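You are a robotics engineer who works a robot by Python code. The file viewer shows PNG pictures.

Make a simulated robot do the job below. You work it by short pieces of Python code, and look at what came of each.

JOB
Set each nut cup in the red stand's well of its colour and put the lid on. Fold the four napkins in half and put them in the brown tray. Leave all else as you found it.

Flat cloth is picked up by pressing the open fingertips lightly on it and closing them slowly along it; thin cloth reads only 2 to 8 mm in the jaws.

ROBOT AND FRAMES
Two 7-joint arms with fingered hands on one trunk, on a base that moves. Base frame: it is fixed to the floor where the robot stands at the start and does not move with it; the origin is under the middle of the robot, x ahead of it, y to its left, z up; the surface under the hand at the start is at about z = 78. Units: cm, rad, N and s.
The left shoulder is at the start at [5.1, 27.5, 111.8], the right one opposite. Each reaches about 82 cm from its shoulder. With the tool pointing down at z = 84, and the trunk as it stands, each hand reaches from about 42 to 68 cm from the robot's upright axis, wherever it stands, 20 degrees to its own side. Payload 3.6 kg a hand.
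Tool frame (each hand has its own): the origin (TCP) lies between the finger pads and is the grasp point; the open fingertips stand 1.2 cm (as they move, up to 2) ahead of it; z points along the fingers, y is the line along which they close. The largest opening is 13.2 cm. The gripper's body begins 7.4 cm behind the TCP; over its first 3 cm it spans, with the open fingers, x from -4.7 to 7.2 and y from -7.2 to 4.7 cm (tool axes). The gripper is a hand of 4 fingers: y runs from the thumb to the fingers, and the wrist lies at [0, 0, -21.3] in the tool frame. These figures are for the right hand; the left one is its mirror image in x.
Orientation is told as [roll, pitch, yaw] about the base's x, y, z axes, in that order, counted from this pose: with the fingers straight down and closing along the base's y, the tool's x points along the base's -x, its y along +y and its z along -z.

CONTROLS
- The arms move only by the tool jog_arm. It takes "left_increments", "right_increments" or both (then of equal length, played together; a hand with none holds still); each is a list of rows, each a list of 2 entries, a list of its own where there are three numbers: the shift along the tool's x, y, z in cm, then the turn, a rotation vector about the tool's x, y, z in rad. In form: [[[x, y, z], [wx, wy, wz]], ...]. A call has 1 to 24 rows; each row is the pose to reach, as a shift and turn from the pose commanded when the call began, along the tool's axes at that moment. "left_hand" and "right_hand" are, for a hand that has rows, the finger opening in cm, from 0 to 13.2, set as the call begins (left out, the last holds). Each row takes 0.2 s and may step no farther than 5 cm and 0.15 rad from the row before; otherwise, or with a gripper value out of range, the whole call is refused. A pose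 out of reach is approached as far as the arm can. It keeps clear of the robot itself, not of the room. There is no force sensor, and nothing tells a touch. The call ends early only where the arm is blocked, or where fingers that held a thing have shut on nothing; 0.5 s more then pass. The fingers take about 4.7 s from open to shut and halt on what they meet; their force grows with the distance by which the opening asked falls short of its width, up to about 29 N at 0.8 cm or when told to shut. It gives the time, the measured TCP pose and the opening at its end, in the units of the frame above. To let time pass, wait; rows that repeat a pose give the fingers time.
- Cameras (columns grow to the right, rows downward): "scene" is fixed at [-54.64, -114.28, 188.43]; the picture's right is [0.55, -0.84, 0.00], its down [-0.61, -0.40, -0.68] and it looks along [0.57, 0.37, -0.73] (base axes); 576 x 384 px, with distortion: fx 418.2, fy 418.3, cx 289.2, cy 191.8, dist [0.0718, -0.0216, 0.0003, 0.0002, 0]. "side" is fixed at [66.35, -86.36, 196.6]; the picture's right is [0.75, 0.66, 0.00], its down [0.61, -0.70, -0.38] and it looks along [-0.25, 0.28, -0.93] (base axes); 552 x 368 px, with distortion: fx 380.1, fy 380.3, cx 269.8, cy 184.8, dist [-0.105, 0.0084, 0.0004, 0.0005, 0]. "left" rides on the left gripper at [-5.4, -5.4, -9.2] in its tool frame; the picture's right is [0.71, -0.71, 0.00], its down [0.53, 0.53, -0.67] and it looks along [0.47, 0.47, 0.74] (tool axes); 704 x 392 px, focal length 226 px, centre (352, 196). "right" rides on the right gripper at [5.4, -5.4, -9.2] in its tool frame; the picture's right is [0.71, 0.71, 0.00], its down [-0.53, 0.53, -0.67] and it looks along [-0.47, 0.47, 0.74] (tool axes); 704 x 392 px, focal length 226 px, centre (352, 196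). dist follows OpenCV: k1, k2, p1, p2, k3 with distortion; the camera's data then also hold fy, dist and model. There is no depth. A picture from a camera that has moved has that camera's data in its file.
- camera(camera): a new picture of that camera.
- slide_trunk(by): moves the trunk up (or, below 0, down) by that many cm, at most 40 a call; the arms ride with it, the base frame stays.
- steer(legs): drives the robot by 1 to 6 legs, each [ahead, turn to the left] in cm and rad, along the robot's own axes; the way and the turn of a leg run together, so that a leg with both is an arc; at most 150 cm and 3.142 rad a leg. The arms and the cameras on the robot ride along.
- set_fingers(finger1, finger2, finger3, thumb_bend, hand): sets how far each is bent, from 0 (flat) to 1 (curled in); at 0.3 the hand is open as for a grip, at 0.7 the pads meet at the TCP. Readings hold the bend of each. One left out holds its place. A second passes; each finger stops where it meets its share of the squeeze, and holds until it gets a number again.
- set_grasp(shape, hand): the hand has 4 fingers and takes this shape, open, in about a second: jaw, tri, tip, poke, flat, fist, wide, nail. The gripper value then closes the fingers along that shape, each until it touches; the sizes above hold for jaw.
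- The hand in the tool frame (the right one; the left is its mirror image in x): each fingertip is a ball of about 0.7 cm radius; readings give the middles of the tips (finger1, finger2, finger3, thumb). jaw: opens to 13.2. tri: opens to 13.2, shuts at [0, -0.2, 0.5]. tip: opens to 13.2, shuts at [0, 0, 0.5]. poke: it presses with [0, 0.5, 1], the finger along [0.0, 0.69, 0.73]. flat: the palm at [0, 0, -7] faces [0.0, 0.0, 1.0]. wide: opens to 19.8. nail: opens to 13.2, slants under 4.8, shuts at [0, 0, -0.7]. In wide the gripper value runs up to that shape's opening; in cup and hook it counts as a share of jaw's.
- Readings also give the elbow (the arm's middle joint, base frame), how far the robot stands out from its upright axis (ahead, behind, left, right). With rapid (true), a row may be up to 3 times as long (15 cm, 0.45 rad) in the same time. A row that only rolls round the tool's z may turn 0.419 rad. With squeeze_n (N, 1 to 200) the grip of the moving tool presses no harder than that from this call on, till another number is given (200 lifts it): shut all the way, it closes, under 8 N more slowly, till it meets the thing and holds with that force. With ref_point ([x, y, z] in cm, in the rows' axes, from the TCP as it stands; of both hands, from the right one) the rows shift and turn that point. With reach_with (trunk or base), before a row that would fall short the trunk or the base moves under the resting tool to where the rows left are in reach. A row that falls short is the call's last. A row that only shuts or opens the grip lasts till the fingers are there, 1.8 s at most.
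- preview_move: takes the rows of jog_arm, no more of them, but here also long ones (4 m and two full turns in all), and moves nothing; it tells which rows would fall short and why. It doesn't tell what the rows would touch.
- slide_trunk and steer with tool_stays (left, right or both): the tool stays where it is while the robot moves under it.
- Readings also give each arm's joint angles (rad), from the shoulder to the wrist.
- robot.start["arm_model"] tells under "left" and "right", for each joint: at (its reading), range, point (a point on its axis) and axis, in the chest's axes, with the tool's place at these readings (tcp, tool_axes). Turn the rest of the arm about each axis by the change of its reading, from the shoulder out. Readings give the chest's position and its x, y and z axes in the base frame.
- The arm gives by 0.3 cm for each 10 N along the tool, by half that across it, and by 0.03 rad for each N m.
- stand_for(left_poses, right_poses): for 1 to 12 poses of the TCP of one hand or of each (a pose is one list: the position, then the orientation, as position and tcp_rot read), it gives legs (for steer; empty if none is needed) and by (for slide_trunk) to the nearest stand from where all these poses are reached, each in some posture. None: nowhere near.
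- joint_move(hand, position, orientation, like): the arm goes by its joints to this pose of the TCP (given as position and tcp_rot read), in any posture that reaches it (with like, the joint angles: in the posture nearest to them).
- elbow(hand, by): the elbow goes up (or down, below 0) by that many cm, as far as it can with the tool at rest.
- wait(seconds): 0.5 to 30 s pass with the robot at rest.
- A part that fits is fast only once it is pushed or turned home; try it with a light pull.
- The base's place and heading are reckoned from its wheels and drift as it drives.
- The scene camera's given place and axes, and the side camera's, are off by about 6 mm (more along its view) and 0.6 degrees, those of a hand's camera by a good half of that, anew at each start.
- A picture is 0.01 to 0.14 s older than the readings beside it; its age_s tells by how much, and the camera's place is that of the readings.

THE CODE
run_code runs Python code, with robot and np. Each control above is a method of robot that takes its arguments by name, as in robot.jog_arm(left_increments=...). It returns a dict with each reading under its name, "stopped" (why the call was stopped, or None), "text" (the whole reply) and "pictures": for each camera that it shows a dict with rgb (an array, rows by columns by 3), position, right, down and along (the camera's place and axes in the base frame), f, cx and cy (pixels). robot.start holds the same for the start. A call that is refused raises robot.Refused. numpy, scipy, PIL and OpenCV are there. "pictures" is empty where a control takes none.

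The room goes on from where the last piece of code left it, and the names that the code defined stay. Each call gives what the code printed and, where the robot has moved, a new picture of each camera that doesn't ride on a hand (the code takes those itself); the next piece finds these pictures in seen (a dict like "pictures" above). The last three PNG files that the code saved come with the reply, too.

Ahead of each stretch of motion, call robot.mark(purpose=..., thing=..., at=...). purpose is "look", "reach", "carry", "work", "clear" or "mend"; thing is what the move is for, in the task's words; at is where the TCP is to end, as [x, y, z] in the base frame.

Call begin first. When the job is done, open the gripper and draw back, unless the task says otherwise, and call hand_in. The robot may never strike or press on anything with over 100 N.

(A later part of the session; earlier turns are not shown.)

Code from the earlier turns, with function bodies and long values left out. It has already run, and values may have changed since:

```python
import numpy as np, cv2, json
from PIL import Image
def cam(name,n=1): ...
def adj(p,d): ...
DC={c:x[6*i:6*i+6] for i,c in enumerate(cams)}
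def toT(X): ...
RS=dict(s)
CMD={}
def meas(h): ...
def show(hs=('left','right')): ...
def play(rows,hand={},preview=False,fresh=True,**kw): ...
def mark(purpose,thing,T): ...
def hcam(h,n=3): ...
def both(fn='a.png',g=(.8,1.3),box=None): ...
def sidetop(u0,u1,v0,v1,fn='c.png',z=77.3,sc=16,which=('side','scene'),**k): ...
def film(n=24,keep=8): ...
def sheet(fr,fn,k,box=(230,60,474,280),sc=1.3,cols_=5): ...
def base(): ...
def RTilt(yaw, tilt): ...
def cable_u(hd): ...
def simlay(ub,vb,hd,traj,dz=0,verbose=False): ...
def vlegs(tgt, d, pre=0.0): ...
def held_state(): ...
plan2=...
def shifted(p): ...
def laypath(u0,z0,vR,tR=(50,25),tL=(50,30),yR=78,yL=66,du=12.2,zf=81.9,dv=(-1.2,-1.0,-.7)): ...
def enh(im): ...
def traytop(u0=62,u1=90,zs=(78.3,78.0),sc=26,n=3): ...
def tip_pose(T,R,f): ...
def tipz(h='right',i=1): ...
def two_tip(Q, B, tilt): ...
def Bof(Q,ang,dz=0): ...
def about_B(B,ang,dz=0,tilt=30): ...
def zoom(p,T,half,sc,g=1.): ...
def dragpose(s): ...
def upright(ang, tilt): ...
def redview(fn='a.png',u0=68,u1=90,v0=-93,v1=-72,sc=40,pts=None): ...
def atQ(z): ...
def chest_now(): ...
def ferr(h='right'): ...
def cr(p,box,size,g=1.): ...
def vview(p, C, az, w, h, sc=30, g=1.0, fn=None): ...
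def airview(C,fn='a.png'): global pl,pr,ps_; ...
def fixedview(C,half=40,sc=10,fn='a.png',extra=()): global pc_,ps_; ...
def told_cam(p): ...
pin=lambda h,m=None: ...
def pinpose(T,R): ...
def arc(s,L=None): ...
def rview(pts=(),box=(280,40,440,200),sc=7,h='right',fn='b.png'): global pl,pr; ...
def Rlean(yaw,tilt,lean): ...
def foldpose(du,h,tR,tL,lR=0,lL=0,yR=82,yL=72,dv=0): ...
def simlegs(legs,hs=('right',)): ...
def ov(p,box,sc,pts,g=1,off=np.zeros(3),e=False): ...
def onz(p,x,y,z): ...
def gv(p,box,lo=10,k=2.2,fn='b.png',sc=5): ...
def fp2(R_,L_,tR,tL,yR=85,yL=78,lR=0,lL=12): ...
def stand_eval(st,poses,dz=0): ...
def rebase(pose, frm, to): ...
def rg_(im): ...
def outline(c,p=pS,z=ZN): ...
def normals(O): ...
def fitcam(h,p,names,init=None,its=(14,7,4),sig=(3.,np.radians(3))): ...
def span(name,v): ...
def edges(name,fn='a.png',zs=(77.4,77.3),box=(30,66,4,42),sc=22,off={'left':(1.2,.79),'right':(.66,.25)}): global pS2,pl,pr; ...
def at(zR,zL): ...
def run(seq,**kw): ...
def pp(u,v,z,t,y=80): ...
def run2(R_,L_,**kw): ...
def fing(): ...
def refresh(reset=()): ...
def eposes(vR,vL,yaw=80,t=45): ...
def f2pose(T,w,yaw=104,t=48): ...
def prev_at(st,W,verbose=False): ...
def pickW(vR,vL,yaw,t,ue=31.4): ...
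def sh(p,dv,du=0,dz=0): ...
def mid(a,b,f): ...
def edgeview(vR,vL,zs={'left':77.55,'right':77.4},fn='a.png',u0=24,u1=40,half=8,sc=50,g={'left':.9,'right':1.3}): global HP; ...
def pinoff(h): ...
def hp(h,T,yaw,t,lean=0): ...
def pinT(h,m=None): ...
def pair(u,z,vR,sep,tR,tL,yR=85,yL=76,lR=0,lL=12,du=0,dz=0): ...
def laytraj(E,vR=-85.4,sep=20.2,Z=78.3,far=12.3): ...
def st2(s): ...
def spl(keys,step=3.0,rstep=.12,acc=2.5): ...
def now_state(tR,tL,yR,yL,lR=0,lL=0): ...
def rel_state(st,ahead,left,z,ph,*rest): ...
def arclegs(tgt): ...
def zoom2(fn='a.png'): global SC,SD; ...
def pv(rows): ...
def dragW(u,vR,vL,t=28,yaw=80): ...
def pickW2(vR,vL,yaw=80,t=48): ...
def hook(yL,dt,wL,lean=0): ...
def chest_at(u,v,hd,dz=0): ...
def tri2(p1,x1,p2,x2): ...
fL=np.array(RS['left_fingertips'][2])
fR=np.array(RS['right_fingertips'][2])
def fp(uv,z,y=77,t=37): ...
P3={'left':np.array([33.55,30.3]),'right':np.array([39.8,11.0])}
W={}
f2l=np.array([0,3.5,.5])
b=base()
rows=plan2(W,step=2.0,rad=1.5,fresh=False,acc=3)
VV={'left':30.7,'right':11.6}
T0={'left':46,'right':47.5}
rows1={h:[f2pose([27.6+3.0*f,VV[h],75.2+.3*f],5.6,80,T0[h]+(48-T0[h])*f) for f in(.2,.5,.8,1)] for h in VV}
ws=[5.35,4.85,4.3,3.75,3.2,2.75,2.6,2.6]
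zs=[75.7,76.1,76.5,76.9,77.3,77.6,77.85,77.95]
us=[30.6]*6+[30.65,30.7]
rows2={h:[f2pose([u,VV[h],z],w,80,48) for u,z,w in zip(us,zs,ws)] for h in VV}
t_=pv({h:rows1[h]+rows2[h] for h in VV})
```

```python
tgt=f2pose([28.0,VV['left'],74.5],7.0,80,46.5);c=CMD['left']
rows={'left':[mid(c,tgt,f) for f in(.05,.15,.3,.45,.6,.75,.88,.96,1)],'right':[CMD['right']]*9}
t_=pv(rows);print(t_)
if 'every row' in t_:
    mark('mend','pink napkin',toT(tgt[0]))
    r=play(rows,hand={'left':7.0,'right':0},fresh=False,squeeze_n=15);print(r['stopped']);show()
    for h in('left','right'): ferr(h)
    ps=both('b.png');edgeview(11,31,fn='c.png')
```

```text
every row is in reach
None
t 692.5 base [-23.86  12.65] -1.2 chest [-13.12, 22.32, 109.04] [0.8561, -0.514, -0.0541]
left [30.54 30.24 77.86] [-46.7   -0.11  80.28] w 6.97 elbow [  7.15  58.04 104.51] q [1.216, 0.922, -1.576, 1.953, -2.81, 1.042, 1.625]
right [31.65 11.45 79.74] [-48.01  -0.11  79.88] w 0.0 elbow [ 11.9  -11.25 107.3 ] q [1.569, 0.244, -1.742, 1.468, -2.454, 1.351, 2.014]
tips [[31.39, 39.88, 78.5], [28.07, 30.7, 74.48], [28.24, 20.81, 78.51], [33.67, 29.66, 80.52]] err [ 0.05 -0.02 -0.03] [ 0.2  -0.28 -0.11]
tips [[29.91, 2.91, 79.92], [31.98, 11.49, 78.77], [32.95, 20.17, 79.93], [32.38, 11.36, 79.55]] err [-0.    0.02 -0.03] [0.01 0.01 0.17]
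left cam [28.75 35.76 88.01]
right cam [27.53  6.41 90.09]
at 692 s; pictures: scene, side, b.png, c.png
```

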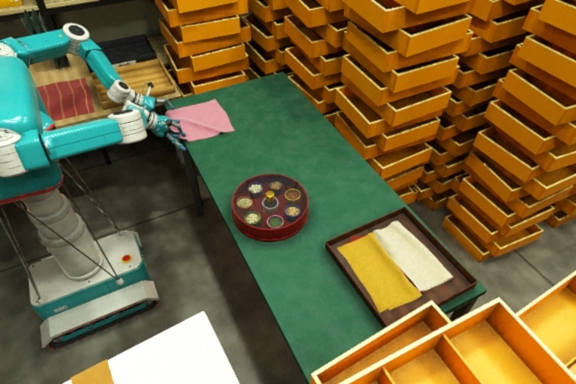

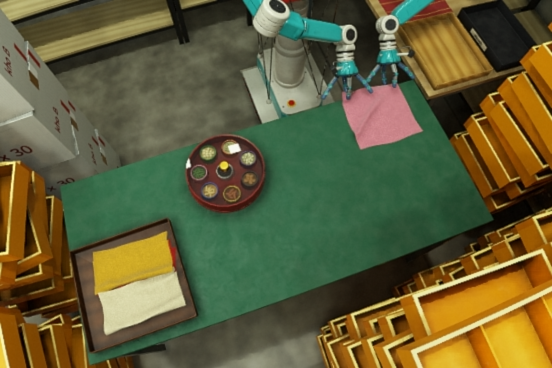

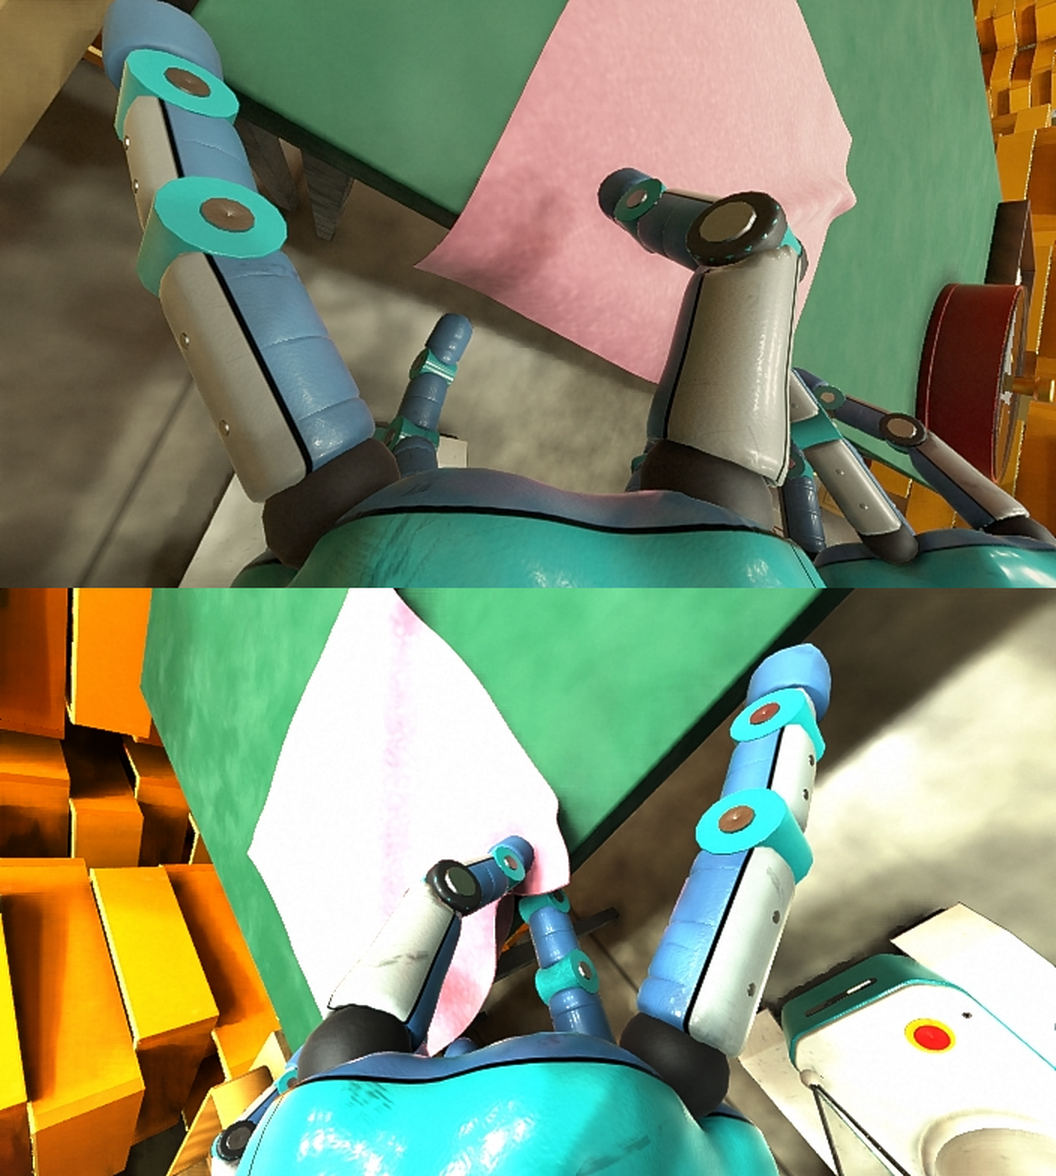

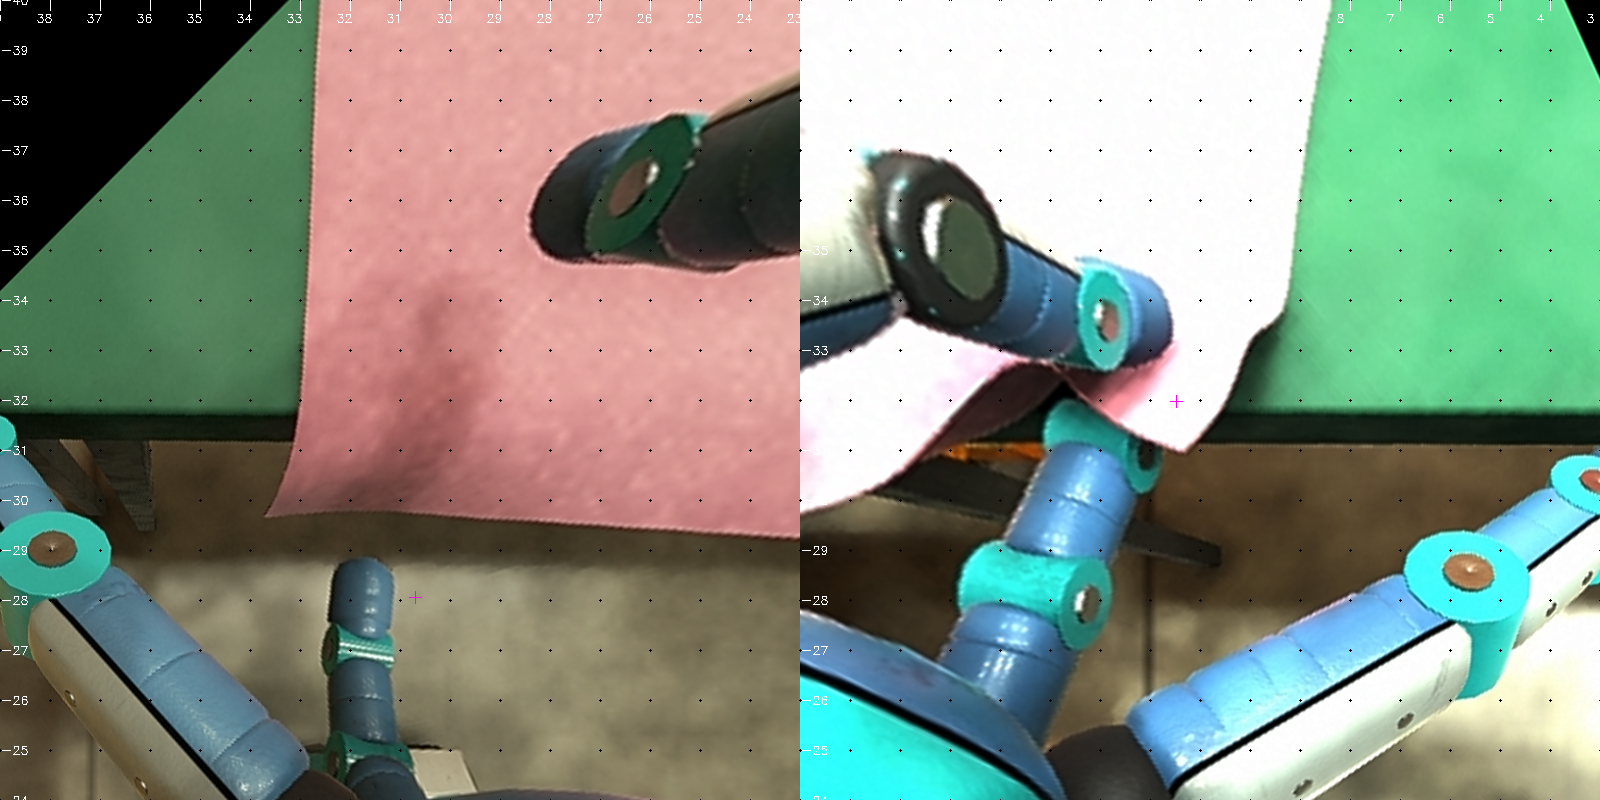

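```python
SD=adj(cam('side',6),DC['side']);SC=adj(cam('scene',6),DC['scene'])
a=cv2.resize(SD['rgb'][60:120,360:430],None,fx=12,fy=12,interpolation=cv2.INTER_CUBIC);b_=cv2.resize(SC['rgb'][95:155,140:210],None,fx=12,fy=12,interpolation=cv2.INTER_CUBIC)
Image.fromarray((255*(np.hstack([a,b_])/255.)**.7).astype(np.uint8)).save('a.png')
pr=hcam('right',4);pl=hcam('left',4)
Image.fromarray(np.hstack([cv2.resize((255*(pr['rgb'][250:330,260:360]/255.)**1.2).astype(np.uint8),None,fx=8,fy=8,interpolation=cv2.INTER_CUBIC),cv2.resize(pl['rgb'][140:260,250:400],(800,640),interpolation=cv2.INTER_CUBIC)])).save('b.png')
print(toT(SD['position']),toT(SC['position']))
```

```text
[100.54 -41.47 196.35] [   9.9  -126.25  188.92]
at 692 s; pictures: a.png, b.png
```

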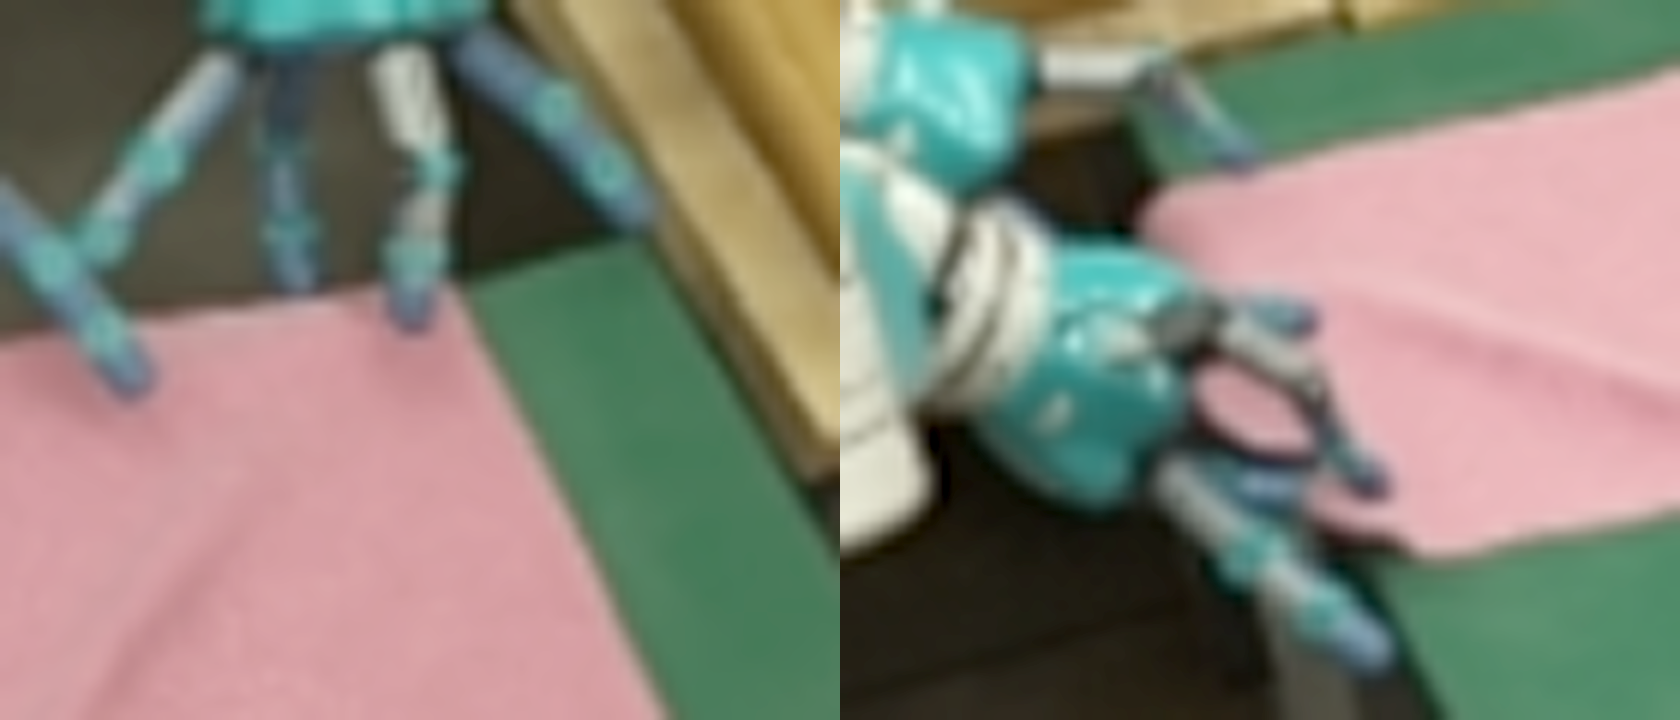

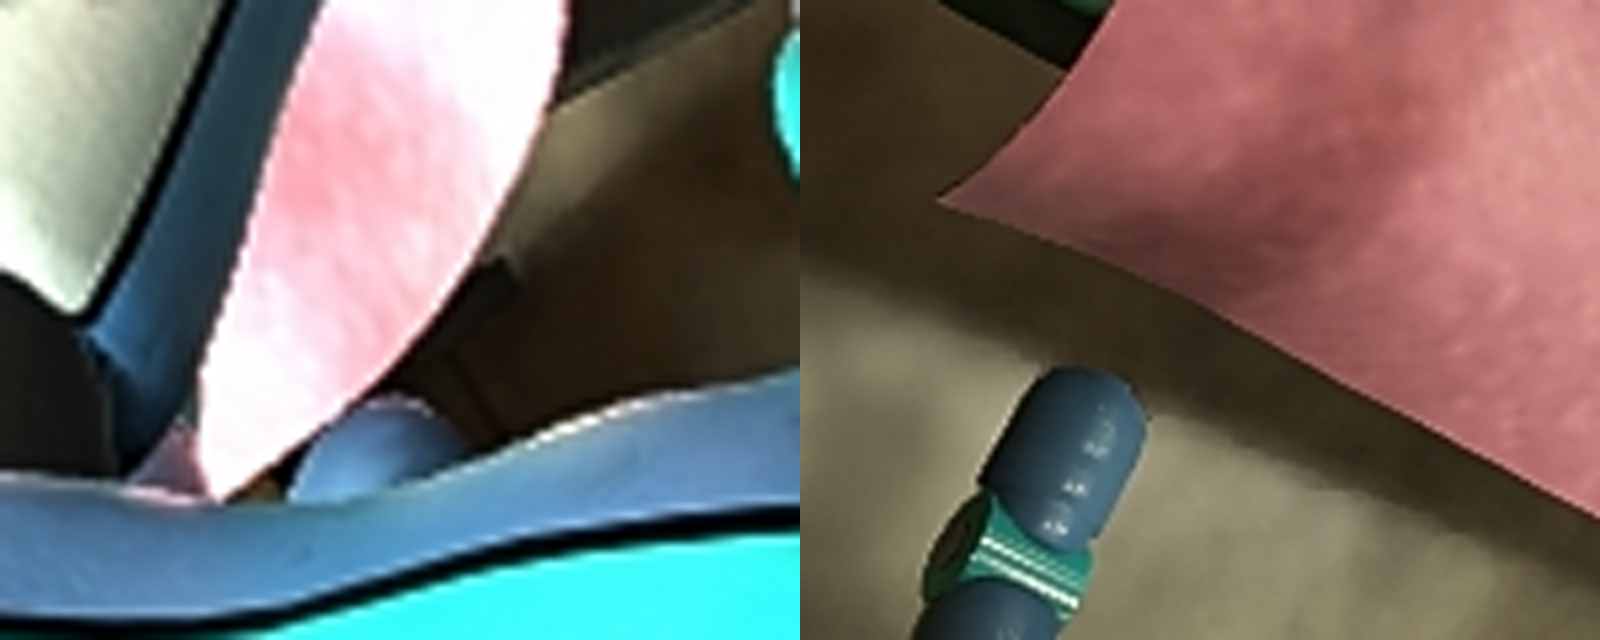

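```python
cl=toT(pl['position']);ev=np.array([20,23,26,29,31.5,33.75]);eu=np.array([29.2,29.25,29.42,29.62,29.76,29.65])
for x,y in [(556,90),(500,220),(440,310),(380,380),(300,440),(222,497)]:
    best=None
    for z in np.arange(73,80,.05):
        P_=onz(pr,260+x/8,250+y/8,z);q=cl+(P_-cl)*(77.55-cl[2])/(z-cl[2]);e=abs(q[0]-np.interp(q[1],ev,eu))
        if best is None or e<best[0]: best=(e,P_)
    print(best[0].round(2),best[1], onz(pr,260+x/8,250+y/8,75),onz(pr,260+x/8,250+y/8,77))
print(onz(SC,140+(1140-840)/12,95+228/12,75.3),onz(SC,140+(1140-840)/12,95+228/12,76.5),onz(SC,140+(1160-840)/12,95+178/12,77.1))
```

```text
0.71 [29.64 15.24 79.95] [30.67 19.55 75.  ] [30.26 17.81 77.  ]
0.17 [29.23 16.37 79.95] [30.06 21.24 75.  ] [29.72 19.27 77.  ]
0.0 [29.12 17.98 79.4 ] [29.78 22.74 75.  ] [29.48 20.58 77.  ]
0.0 [29.7  24.63 74.6 ] [29.65 24.16 75.  ] [29.36 21.8  77.  ]
0.0 [29.13 20.39 79.25] [29.75 25.87 75.  ] [29.46 23.29 77.  ]
0.0 [30.01 28.78 74.2 ] [29.88 27.66 75.  ] [29.57 24.84 77.  ]
[30.78 35.15 75.3 ] [30.56 33.44 76.5 ] [31.94 35.25 77.1 ]
at 692 s; pictures: none, as the robot has not moved
```

```python
p_,R_=meas('left')
def onx(p,x,y,pose):
    d=np.array(p['right'])*(x-p['cx'])/p['f']+np.array(p['down'])*(y-p['cy'])/p['f']+np.array(p['along'])
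    o=pose[1].T@(np.array(p['position'])-pose[0]);d=pose[1].T@d;q=o-d*o[0]/d[0];return q,toT(pose[0]+pose[1]@q)
for n,(x,y) in {'tip':(250+(1085-800)/5.333,140+420/5.333),'j3':(250+(1005-800)/5.333,140+580/5.333),'j2':(276.7,288.7)}.items(): print(n,*onx(pl,x,y,(p_,R_)))
```

```text
tip [0.   3.83 0.46] [28.28 30.63 74.75]
j3 [ 0.    4.81 -1.24] [26.4  30.95 75.21]
j2 [ 0.    4.99 -3.54] [24.62 31.26 76.66]
at 692 s; pictures: none, as the robot has not moved
```

```python
def gap(pL,pR):
    out=[]
    for h,p,i in(('left',pL,2),('right',pR,2)):
        f=np.array(RS[h+'_fingertips'][i]);k=np.array([np.sign(f[0])*4.0,0,-8.5]);out.append(np.array([p[0]+p[1]@(f+(k-f)*t) for t in np.linspace(0,1,20)]))
    return round(float(np.linalg.norm(out[0][:,None]-out[1][None],axis=2).min()),1)
YL=75;vl=30.9
path=[(28.2,74.25,79.5),(28.5,73.95,78.5),(29.1,73.8,77.5),(29.8,73.8,76.3),(30.4,73.8,75.4),(30.8,73.85,YL),(30.85,73.95,YL),(30.7,74.4,YL),(30.3,74.95,YL),(30.05,75.6,YL),(30.0,76.2,YL),(30.05,76.5,YL)]
wv=[7.2,7.7,8.2]+[8.4]*9
rows={'left':[f2pose([u,vl,z],w,y,46.5) for (u,z,y),w in zip(path,wv)],'right':[CMD['right']]*len(path)}
print(pv(rows));print([gap(a,b_) for a,b_ in zip(rows['left'],rows['right'])],gap(CMD['left'],CMD['right']))
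for a in rows['left']: print(toT(a[0]).round(1),[toT(a[0]+a[1]@np.array(RS['left_fingertips'][i])).round(1) for i in(0,2)])
```

```text
every row is in reach
[4.5, 4.3, 3.9, 3.5, 3.2, 2.9, 2.8, 2.6, 2.6, 2.5, 2.3, 2.2] 4.4
[30.8 30.4 77.7] [array([31.7, 40.1, 78.3]), array([28.3, 21. , 78.4])]
[31.2 30.3 77.6] [array([32.4, 40. , 78.2]), array([28.6, 21. , 78.3])]
[32.  30.3 77.6] [array([33.3, 39.9, 78.2]), array([29.2, 21. , 78.3])]
[32.7 30.2 77.7] [array([34.2, 39.7, 78.3]), array([29.8, 20.9, 78.4])]
[33.3 30.1 77.7] [array([35. , 39.7, 78.3]), array([30.2, 20.9, 78.4])]
[33.7 30.1 77.7] [array([35.4, 39.6, 78.4]), array([30.6, 20.9, 78.4])]
[33.8 30.1 77.8] [array([35.5, 39.6, 78.5]), array([30.6, 20.9, 78.5])]
[33.6 30.1 78.3] [array([35.3, 39.6, 78.9]), array([30.5, 20.9, 79. ])]
[33.2 30.1 78.8] [array([34.9, 39.6, 79.5]), array([30.1, 20.9, 79.5])]
[33.  30.1 79.5] [array([34.7, 39.6, 80.1]), array([29.8, 20.9, 80.2])]
[32.9 30.1 80.1] [array([34.6, 39.6, 80.7]), array([29.8, 20.9, 80.8])]
[33.  30.1 80.4] [array([34.7, 39.6, 81. ]), array([29.8, 20.9, 81.1])]
at 692 s; pictures: scene, side
```

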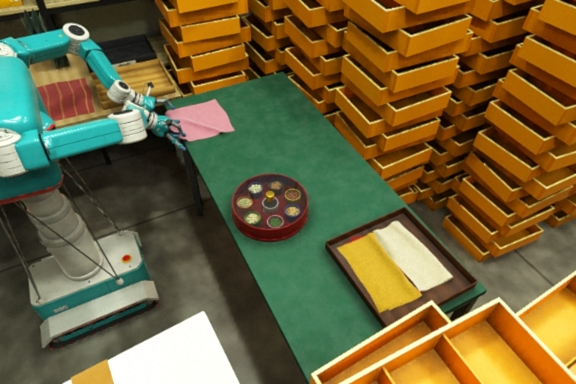

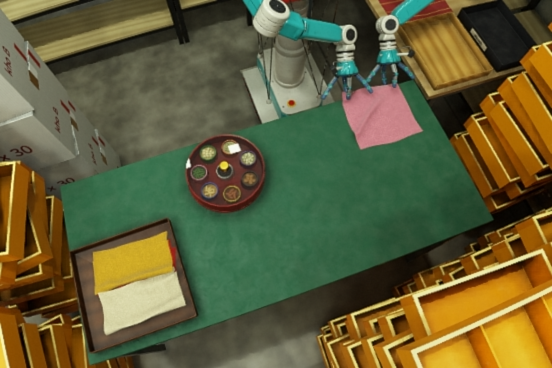

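```python
mark('reach','pink napkin',toT(rows['left'][-1][0]))
r=play({'left':rows['left']},hand={'left':8.4},fresh=False);print(r['stopped']);show()
for h in('left','right'): ferr(h)
ps=both('b.png');both('c.png',box=(240,110,460,280))
```

```text
None
t 695.2 base [-23.86  12.65] -1.2 chest [-13.11, 22.33, 108.91] [0.8561, -0.5139, -0.0546]
left [33.04 30.12 80.37] [-46.52  -0.11  75.18] w 8.3 elbow [  7.52  58.24 107.1 ] q [1.302, 0.96, -1.587, 1.901, -2.693, 0.897, 1.504]
right [31.66 11.45 79.74] [-48.01  -0.11  79.88] w 0.0 elbow [ 11.96 -11.11 107.7 ] q [1.588, 0.244, -1.761, 1.47, -2.438, 1.34, 2.028]
tips [[34.82, 39.54, 81.07], [30.23, 30.92, 76.57], [29.92, 20.93, 81.03], [36.64, 29.21, 83.57]] err [ 0.09 -0.   -0.03] [ 0.02 -0.21 -0.04]
tips [[30.57, 3.92, 79.51], [31.99, 11.48, 78.77], [33.28, 18.81, 79.48], [32.38, 11.35, 79.55]] err [ 0.    0.01 -0.03] [0.01 0.01 0.17]
at 695 s; pictures: scene, side, b.png, c.png
```

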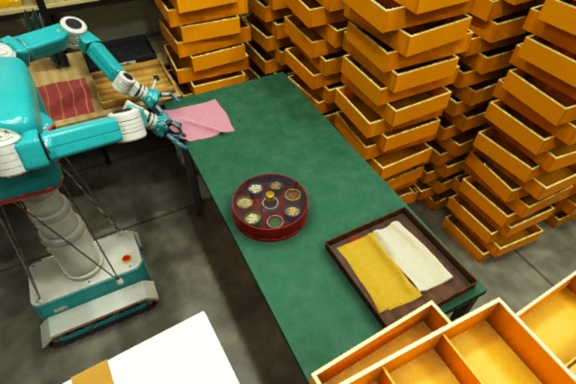

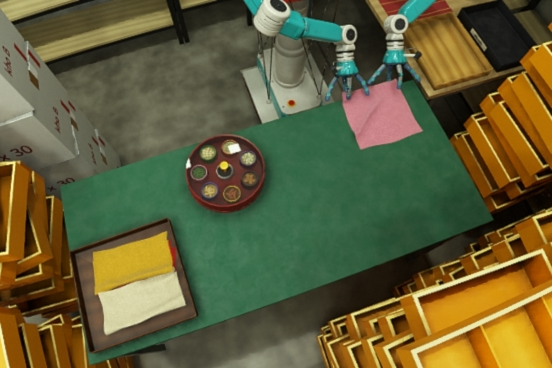

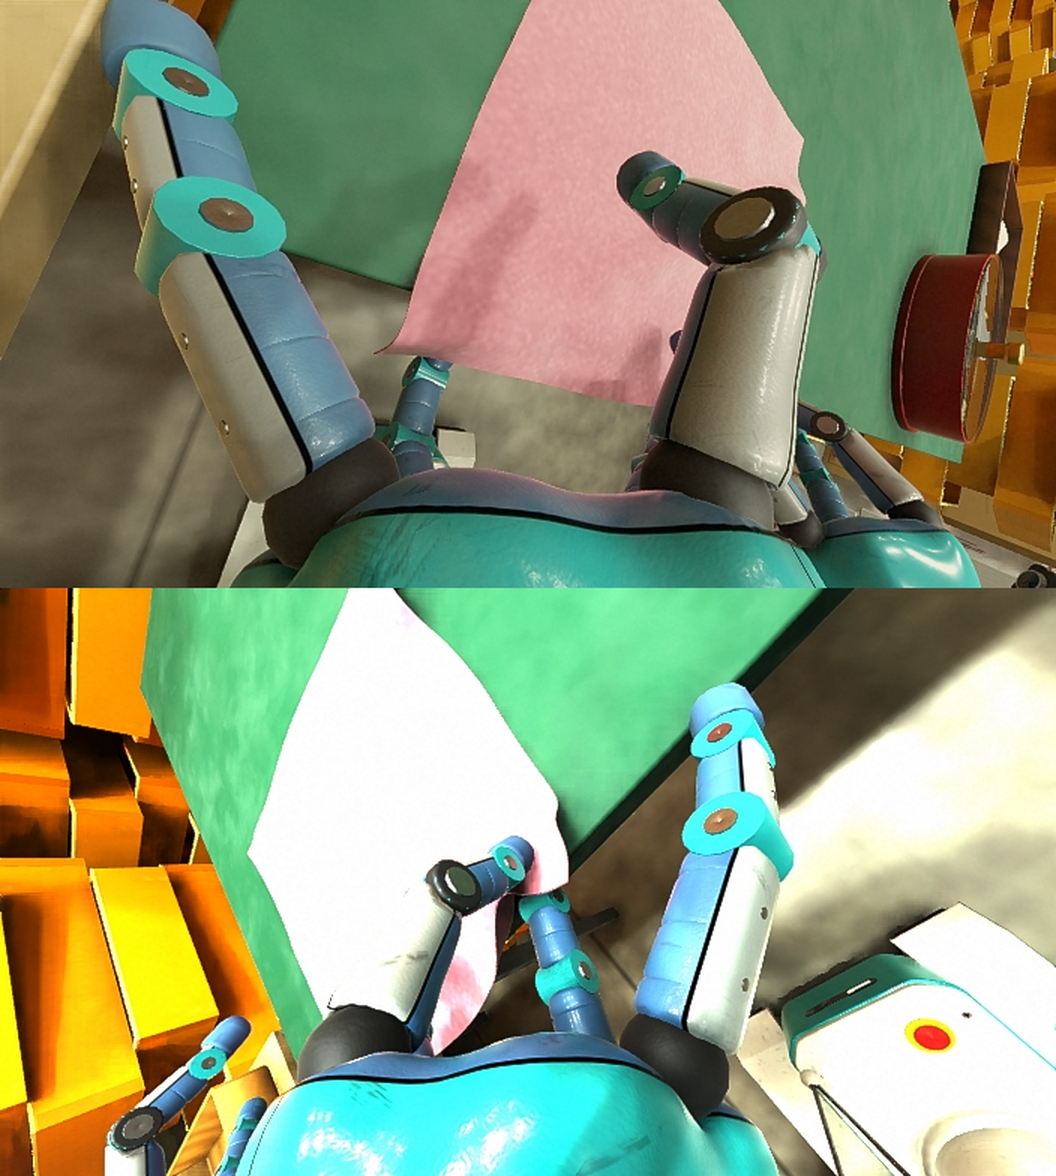

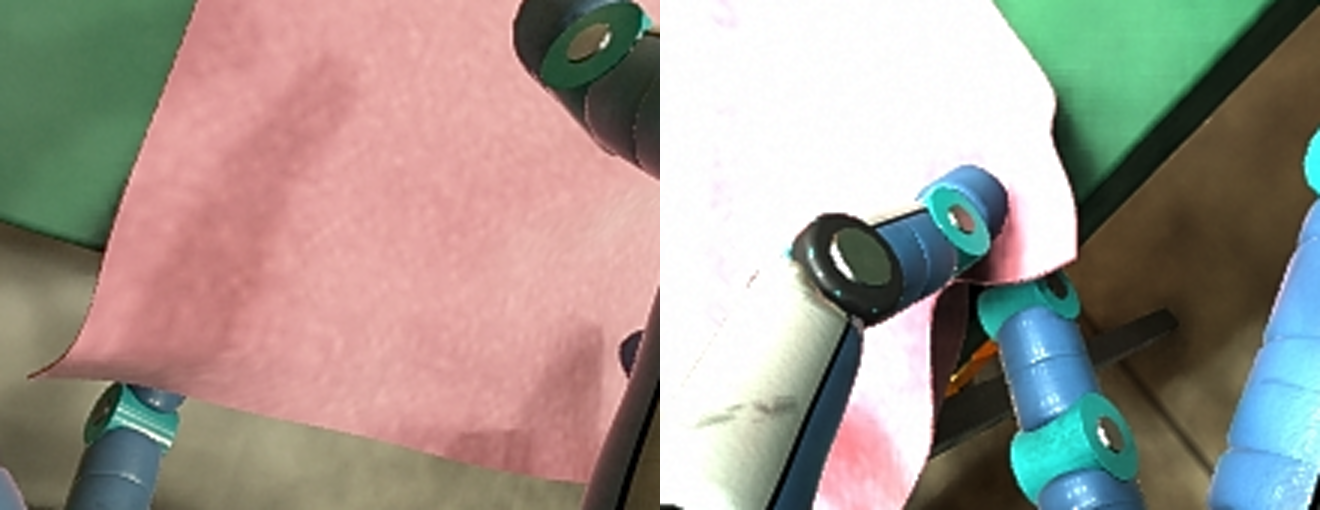

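```python
wv=[7.8,7.25,6.7,6.1,5.55,5.0,4.4,3.85,3.3,2.8,2.6]
us=[30.05,30.05,30.1,30.1,30.15,30.2,30.25,30.3,30.35,30.4,30.45];zs=[76.7,76.9,77.1,77.25,77.4,77.5,77.6,77.7,77.75,77.8,77.85]
L_=[f2pose([u,vl,z],w,YL+2*(i+1)/11,46.5+1.0*(i+1)/11) for i,(u,z,w) in enumerate(zip(us,zs,wv))];L_+=[L_[-1]]*5
print(pv({'left':L_,'right':[CMD['right']]*len(L_)}),[gap(a,CMD['right']) for a in L_])
mark('reach','pink napkin',toT(L_[-1][0]))
r=play({'left':L_},hand={'left':0},fresh=False,squeeze_n=15);print(r['stopped']);show()
for h in('left','right'): ferr(h)
ps=both('b.png');both('c.png',box=(240,110,460,280))
```

```text
every row is in reach [3.3, 3.4, 3.5, 3.6, 3.7, 3.8, 3.9, 4.0, 4.1, 4.2, 4.3, 4.3, 4.3, 4.3, 4.3, 4.3]
None
t 698.9 base [-23.86  12.65] -1.2 chest [-13.11, 22.33, 108.86] [0.8561, -0.5139, -0.0549]
left [31.41 30.66 79.59] [-47.33  -0.23  77.19] w 0.0 elbow [  7.03  58.89 106.19] q [1.262, 0.97, -1.587, 1.962, -2.773, 0.967, 1.576]
right [31.66 11.44 79.74] [-48.01  -0.11  79.88] w 0.0 elbow [ 11.96 -11.11 107.7 ] q [1.588, 0.244, -1.759, 1.471, -2.438, 1.34, 2.028]
tips [[32.86, 40.13, 80.25], [31.73, 30.62, 78.54], [28.88, 21.55, 80.01], [32.41, 30.43, 79.47]] err [ 0.   -0.01 -0.07] [-0.17 -0.29  0.04]
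tips [[30.57, 3.91, 79.51], [31.99, 11.47, 78.77], [33.28, 18.8, 79.48], [32.39, 11.34, 79.55]] err [ 0.01  0.01 -0.03] [0.01 0.01 0.17]
at 700 s; pictures: scene, side, b.png, c.png
```

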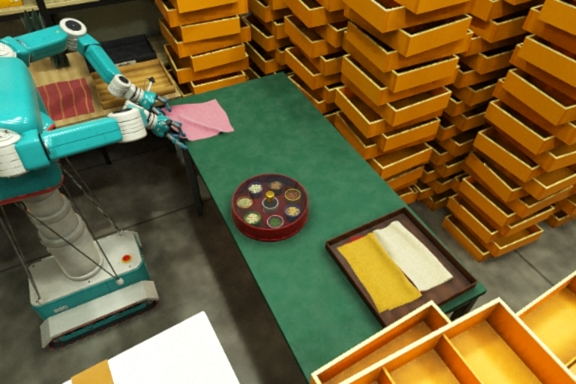

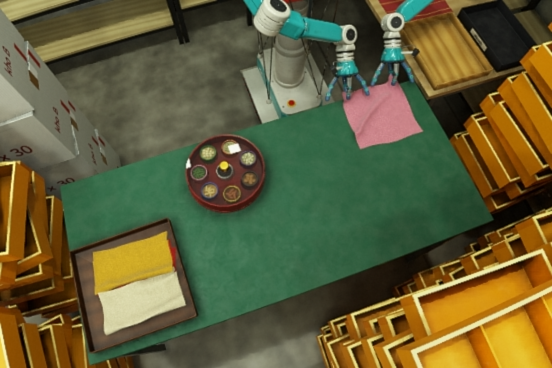

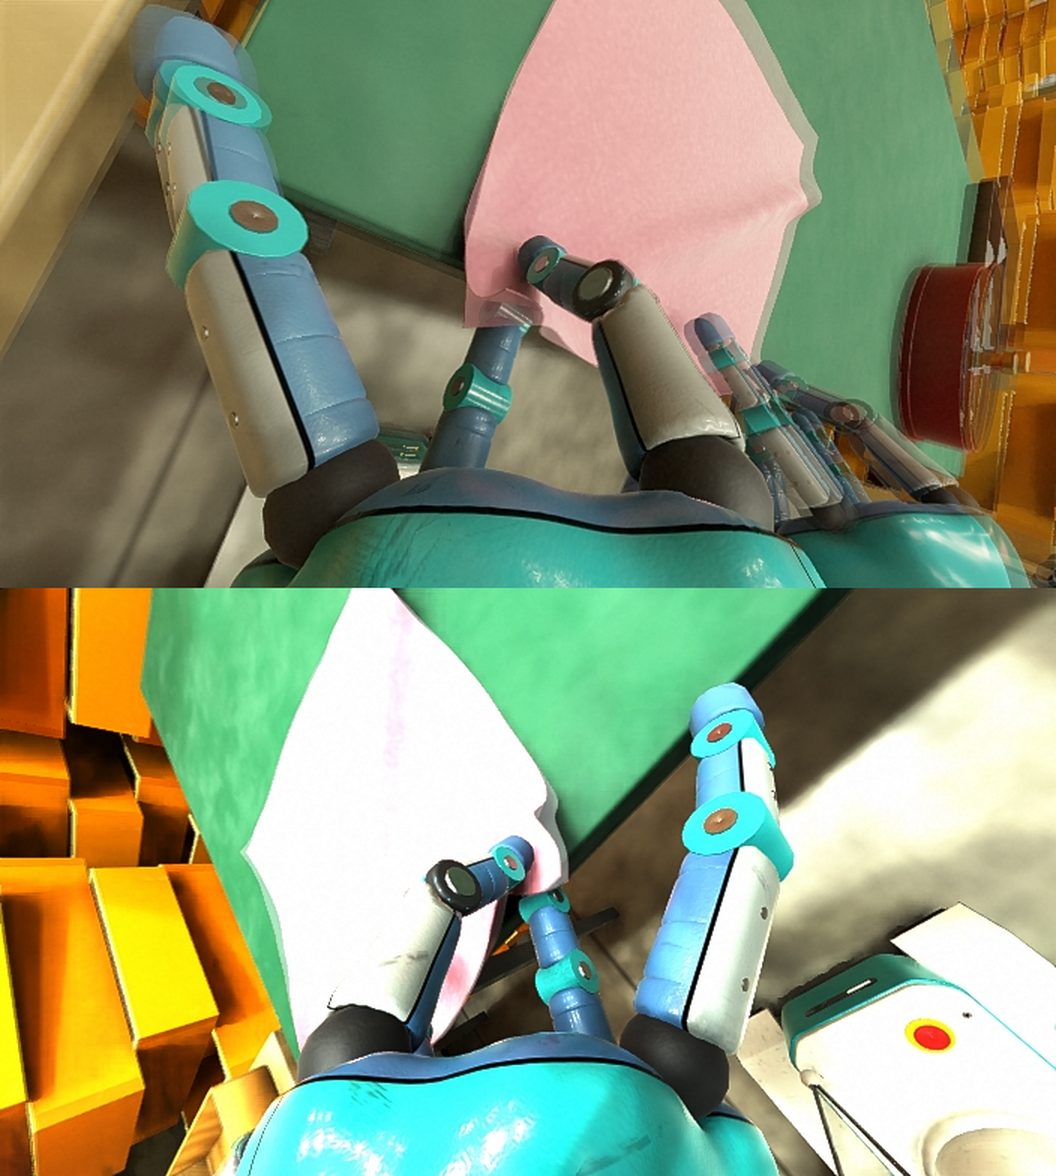

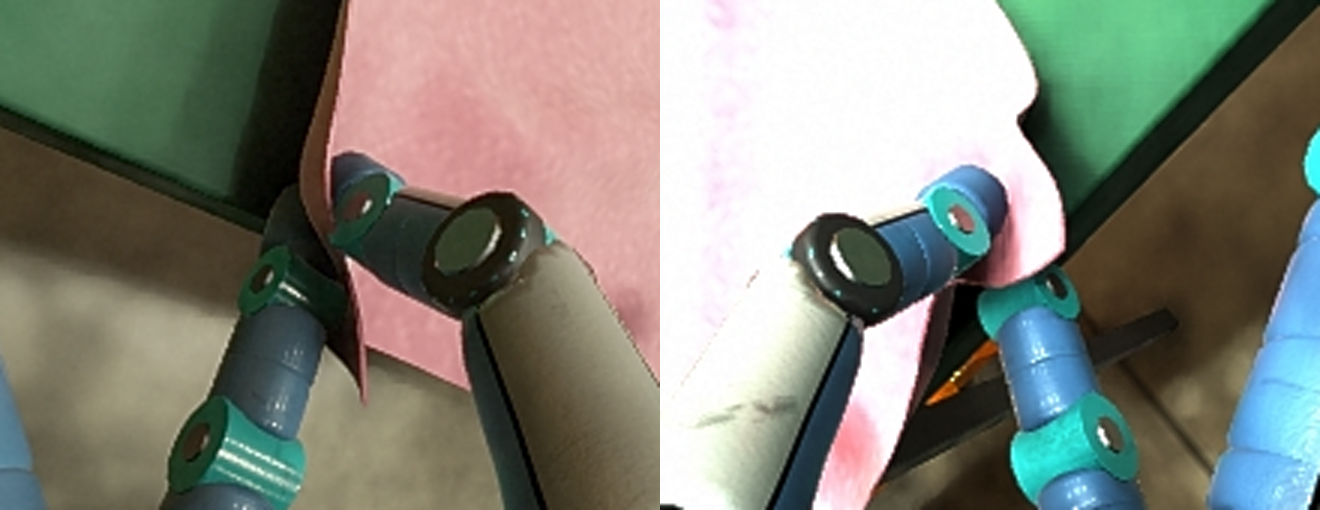

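```python
ps=both('b.png');both('c.png',box=(240,110,460,280))
SD=adj(cam('side',6),DC['side']);SC=adj(cam('scene',6),DC['scene'])
a=cv2.resize(SD['rgb'][60:160,330:440],None,fx=8,fy=8,interpolation=cv2.INTER_CUBIC);b_=cv2.resize(SC['rgb'][70:170,135:245],None,fx=8,fy=8,interpolation=cv2.INTER_CUBIC)
Image.fromarray((255*(np.hstack([a,b_])/255.)**.7).astype(np.uint8)).save('a.png')
print(RS['left_fingertips'],RS['right_fingertips'])
```

```text
[[-9.55, 0.01, -0.93], [-0.02, 0.55, 0.95], [9.45, -0.03, -0.64], [0.01, -0.61, 0.84]] [[7.6, -0.01, 0.33], [-0.09, 0.51, 0.89], [-7.53, 0.0, 0.41], [-0.03, -0.35, 0.67]]
at 700 s; pictures: b.png, c.png, a.png
```

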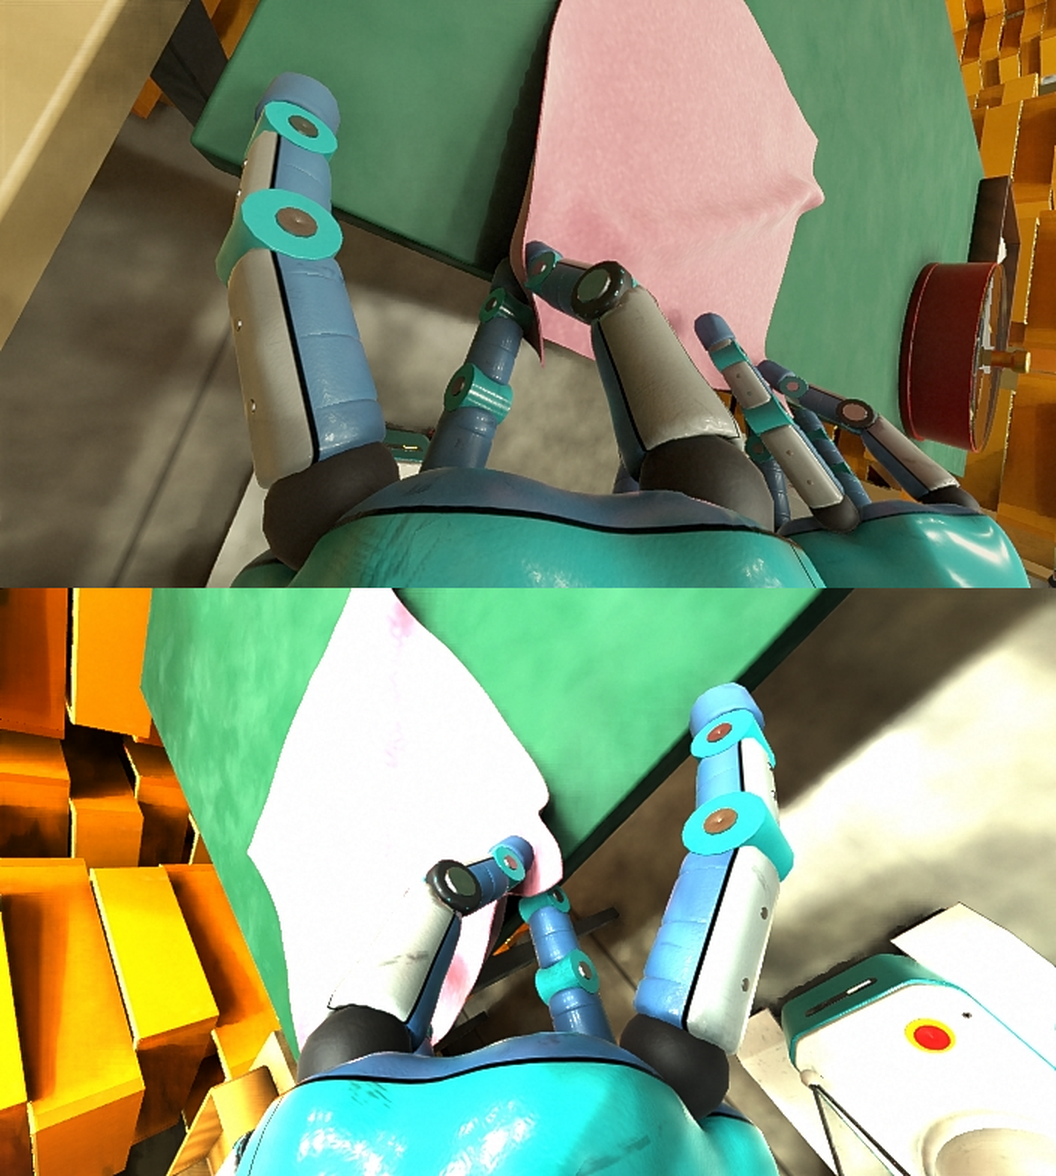

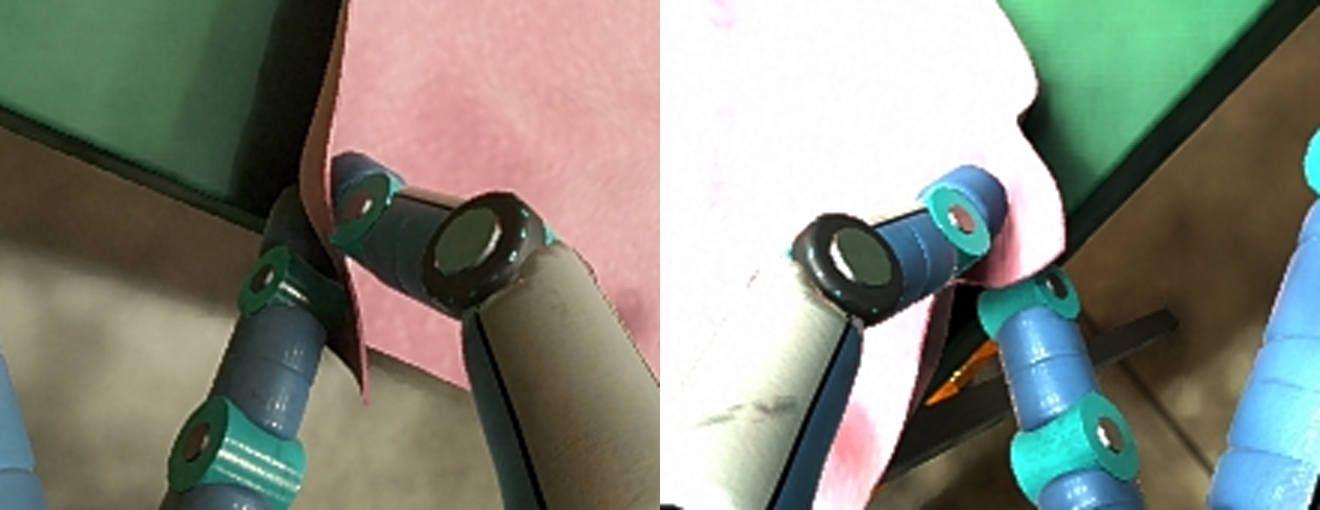

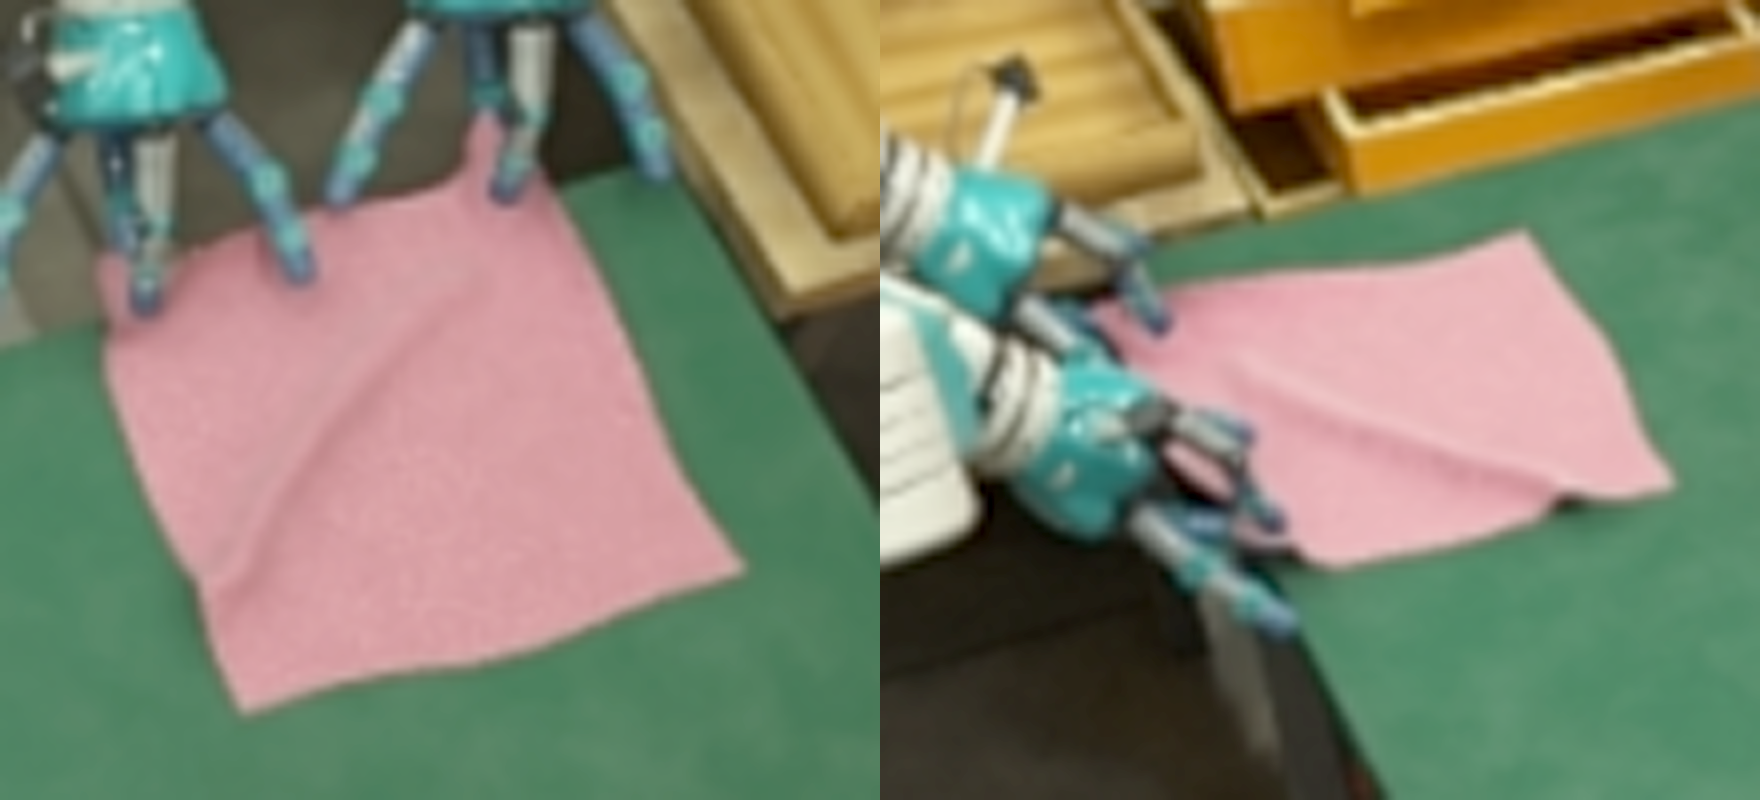

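```python
PO={'left':np.array([0,0.05,.8]),'right':pinoff('right')};print(PO)
b=base();s0=now_state(48,47.5,80,77);print(np.round(s0,1))
SEP=19.6
sT=rel_state(b,49,1,112.5,17,SEP,40,40,84,80,0,5,-1.8);print(np.round(sT,1))
s1=[33.2,21,83.5,s0[3],19.3,45,45,80,77,0,1,-.6];s2=[33.5,19.5,98,4,19.5,40,40,82,78,0,3,-1.6]
rows=spl([s0,s1,s2,sT],step=2.8,acc=4);print(len(rows['left']),pv(rows))
print([gap(a,b_) for a,b_ in zip(rows['left'],rows['right'])])
print(simlay(b[0],b[1],b[2],{h:rows[h][::2]+[rows[h][-1]] for h in rows}))
```

```text
{'left': array([0.  , 0.05, 0.8 ]), 'right': array([0.  , 0.08, 0.78])}
[32.1 20.9 79.2  0.7 19.2 48.  47.5 79.3 76.3  0.   0.  -0.1]
[ 25.1  12.6 112.5  15.8  19.6  40.   40.   84.   80.    0.    5.   -1.8]
17 every row is in reach
[4.4, 4.4, 4.5, 4.6, 4.7, 4.8, 4.8, 4.9, 4.9, 4.9, 4.8, 4.8, 4.8, 4.8, 4.7, 4.7, 4.7]
{'right': (np.float64(0.0), array([1.44, 1.46, 1.5 , 1.53, 1.55, 1.62, 1.72, 1.81, 1.85, 1.85]), np.float64(-26.8)), 'left': (np.float64(0.0), array([1.95, 1.95, 1.97, 1.97, 1.97, 2.01, 2.05, 2.08, 2.08, 2.08]), np.float64(51.4))}
at 700 s; pictures: scene, side
```

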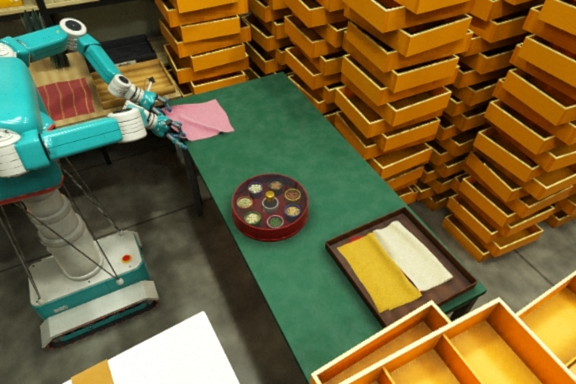

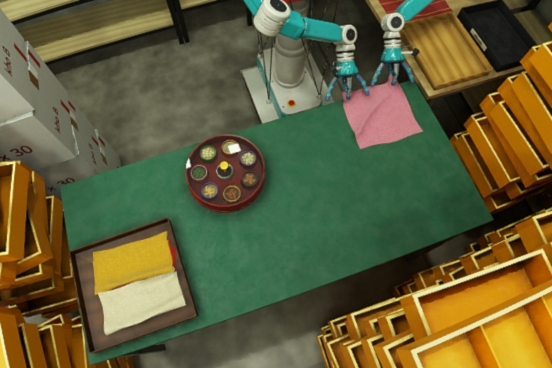

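```python
mark('carry','pink napkin',sT[:3])
ALL=rows;n1=6
r=play({h:ALL[h][:n1] for h in ALL},fresh=False);print(r['stopped']);show()
ps=both('b.png');both('c.png',box=(240,110,460,280))
print(RS['left_fingertips'],RS['right_fingertips'])
```

```text
None
t 702.0 base [-23.86  12.65] -1.2 chest [-13.11, 22.33, 109.07] [0.8561, -0.514, -0.0538]
left [32.65 30.33 90.82] [-41.6    1.72  77.76] w 0.0 elbow [  6.88  58.93 114.99] q [1.552, 1.072, -1.552, 1.986, -2.262, 0.97, 1.363]
right [33.3  10.88 92.13] [-41.31   0.11  82.97] w 0.0 elbow [ 12.06 -14.5  115.49] q [1.758, 0.421, -1.564, 1.539, -2.138, 1.347, 1.724]
[[-7.62, 0.03, 0.51], [0.0, 0.33, 0.93], [7.56, -0.06, 0.36], [0.04, -0.47, 0.73]] [[7.6, -0.01, 0.33], [-0.09, 0.51, 0.89], [-7.53, 0.0, 0.41], [-0.03, -0.35, 0.67]]
at 704 s; pictures: scene, side, b.png, c.png
```

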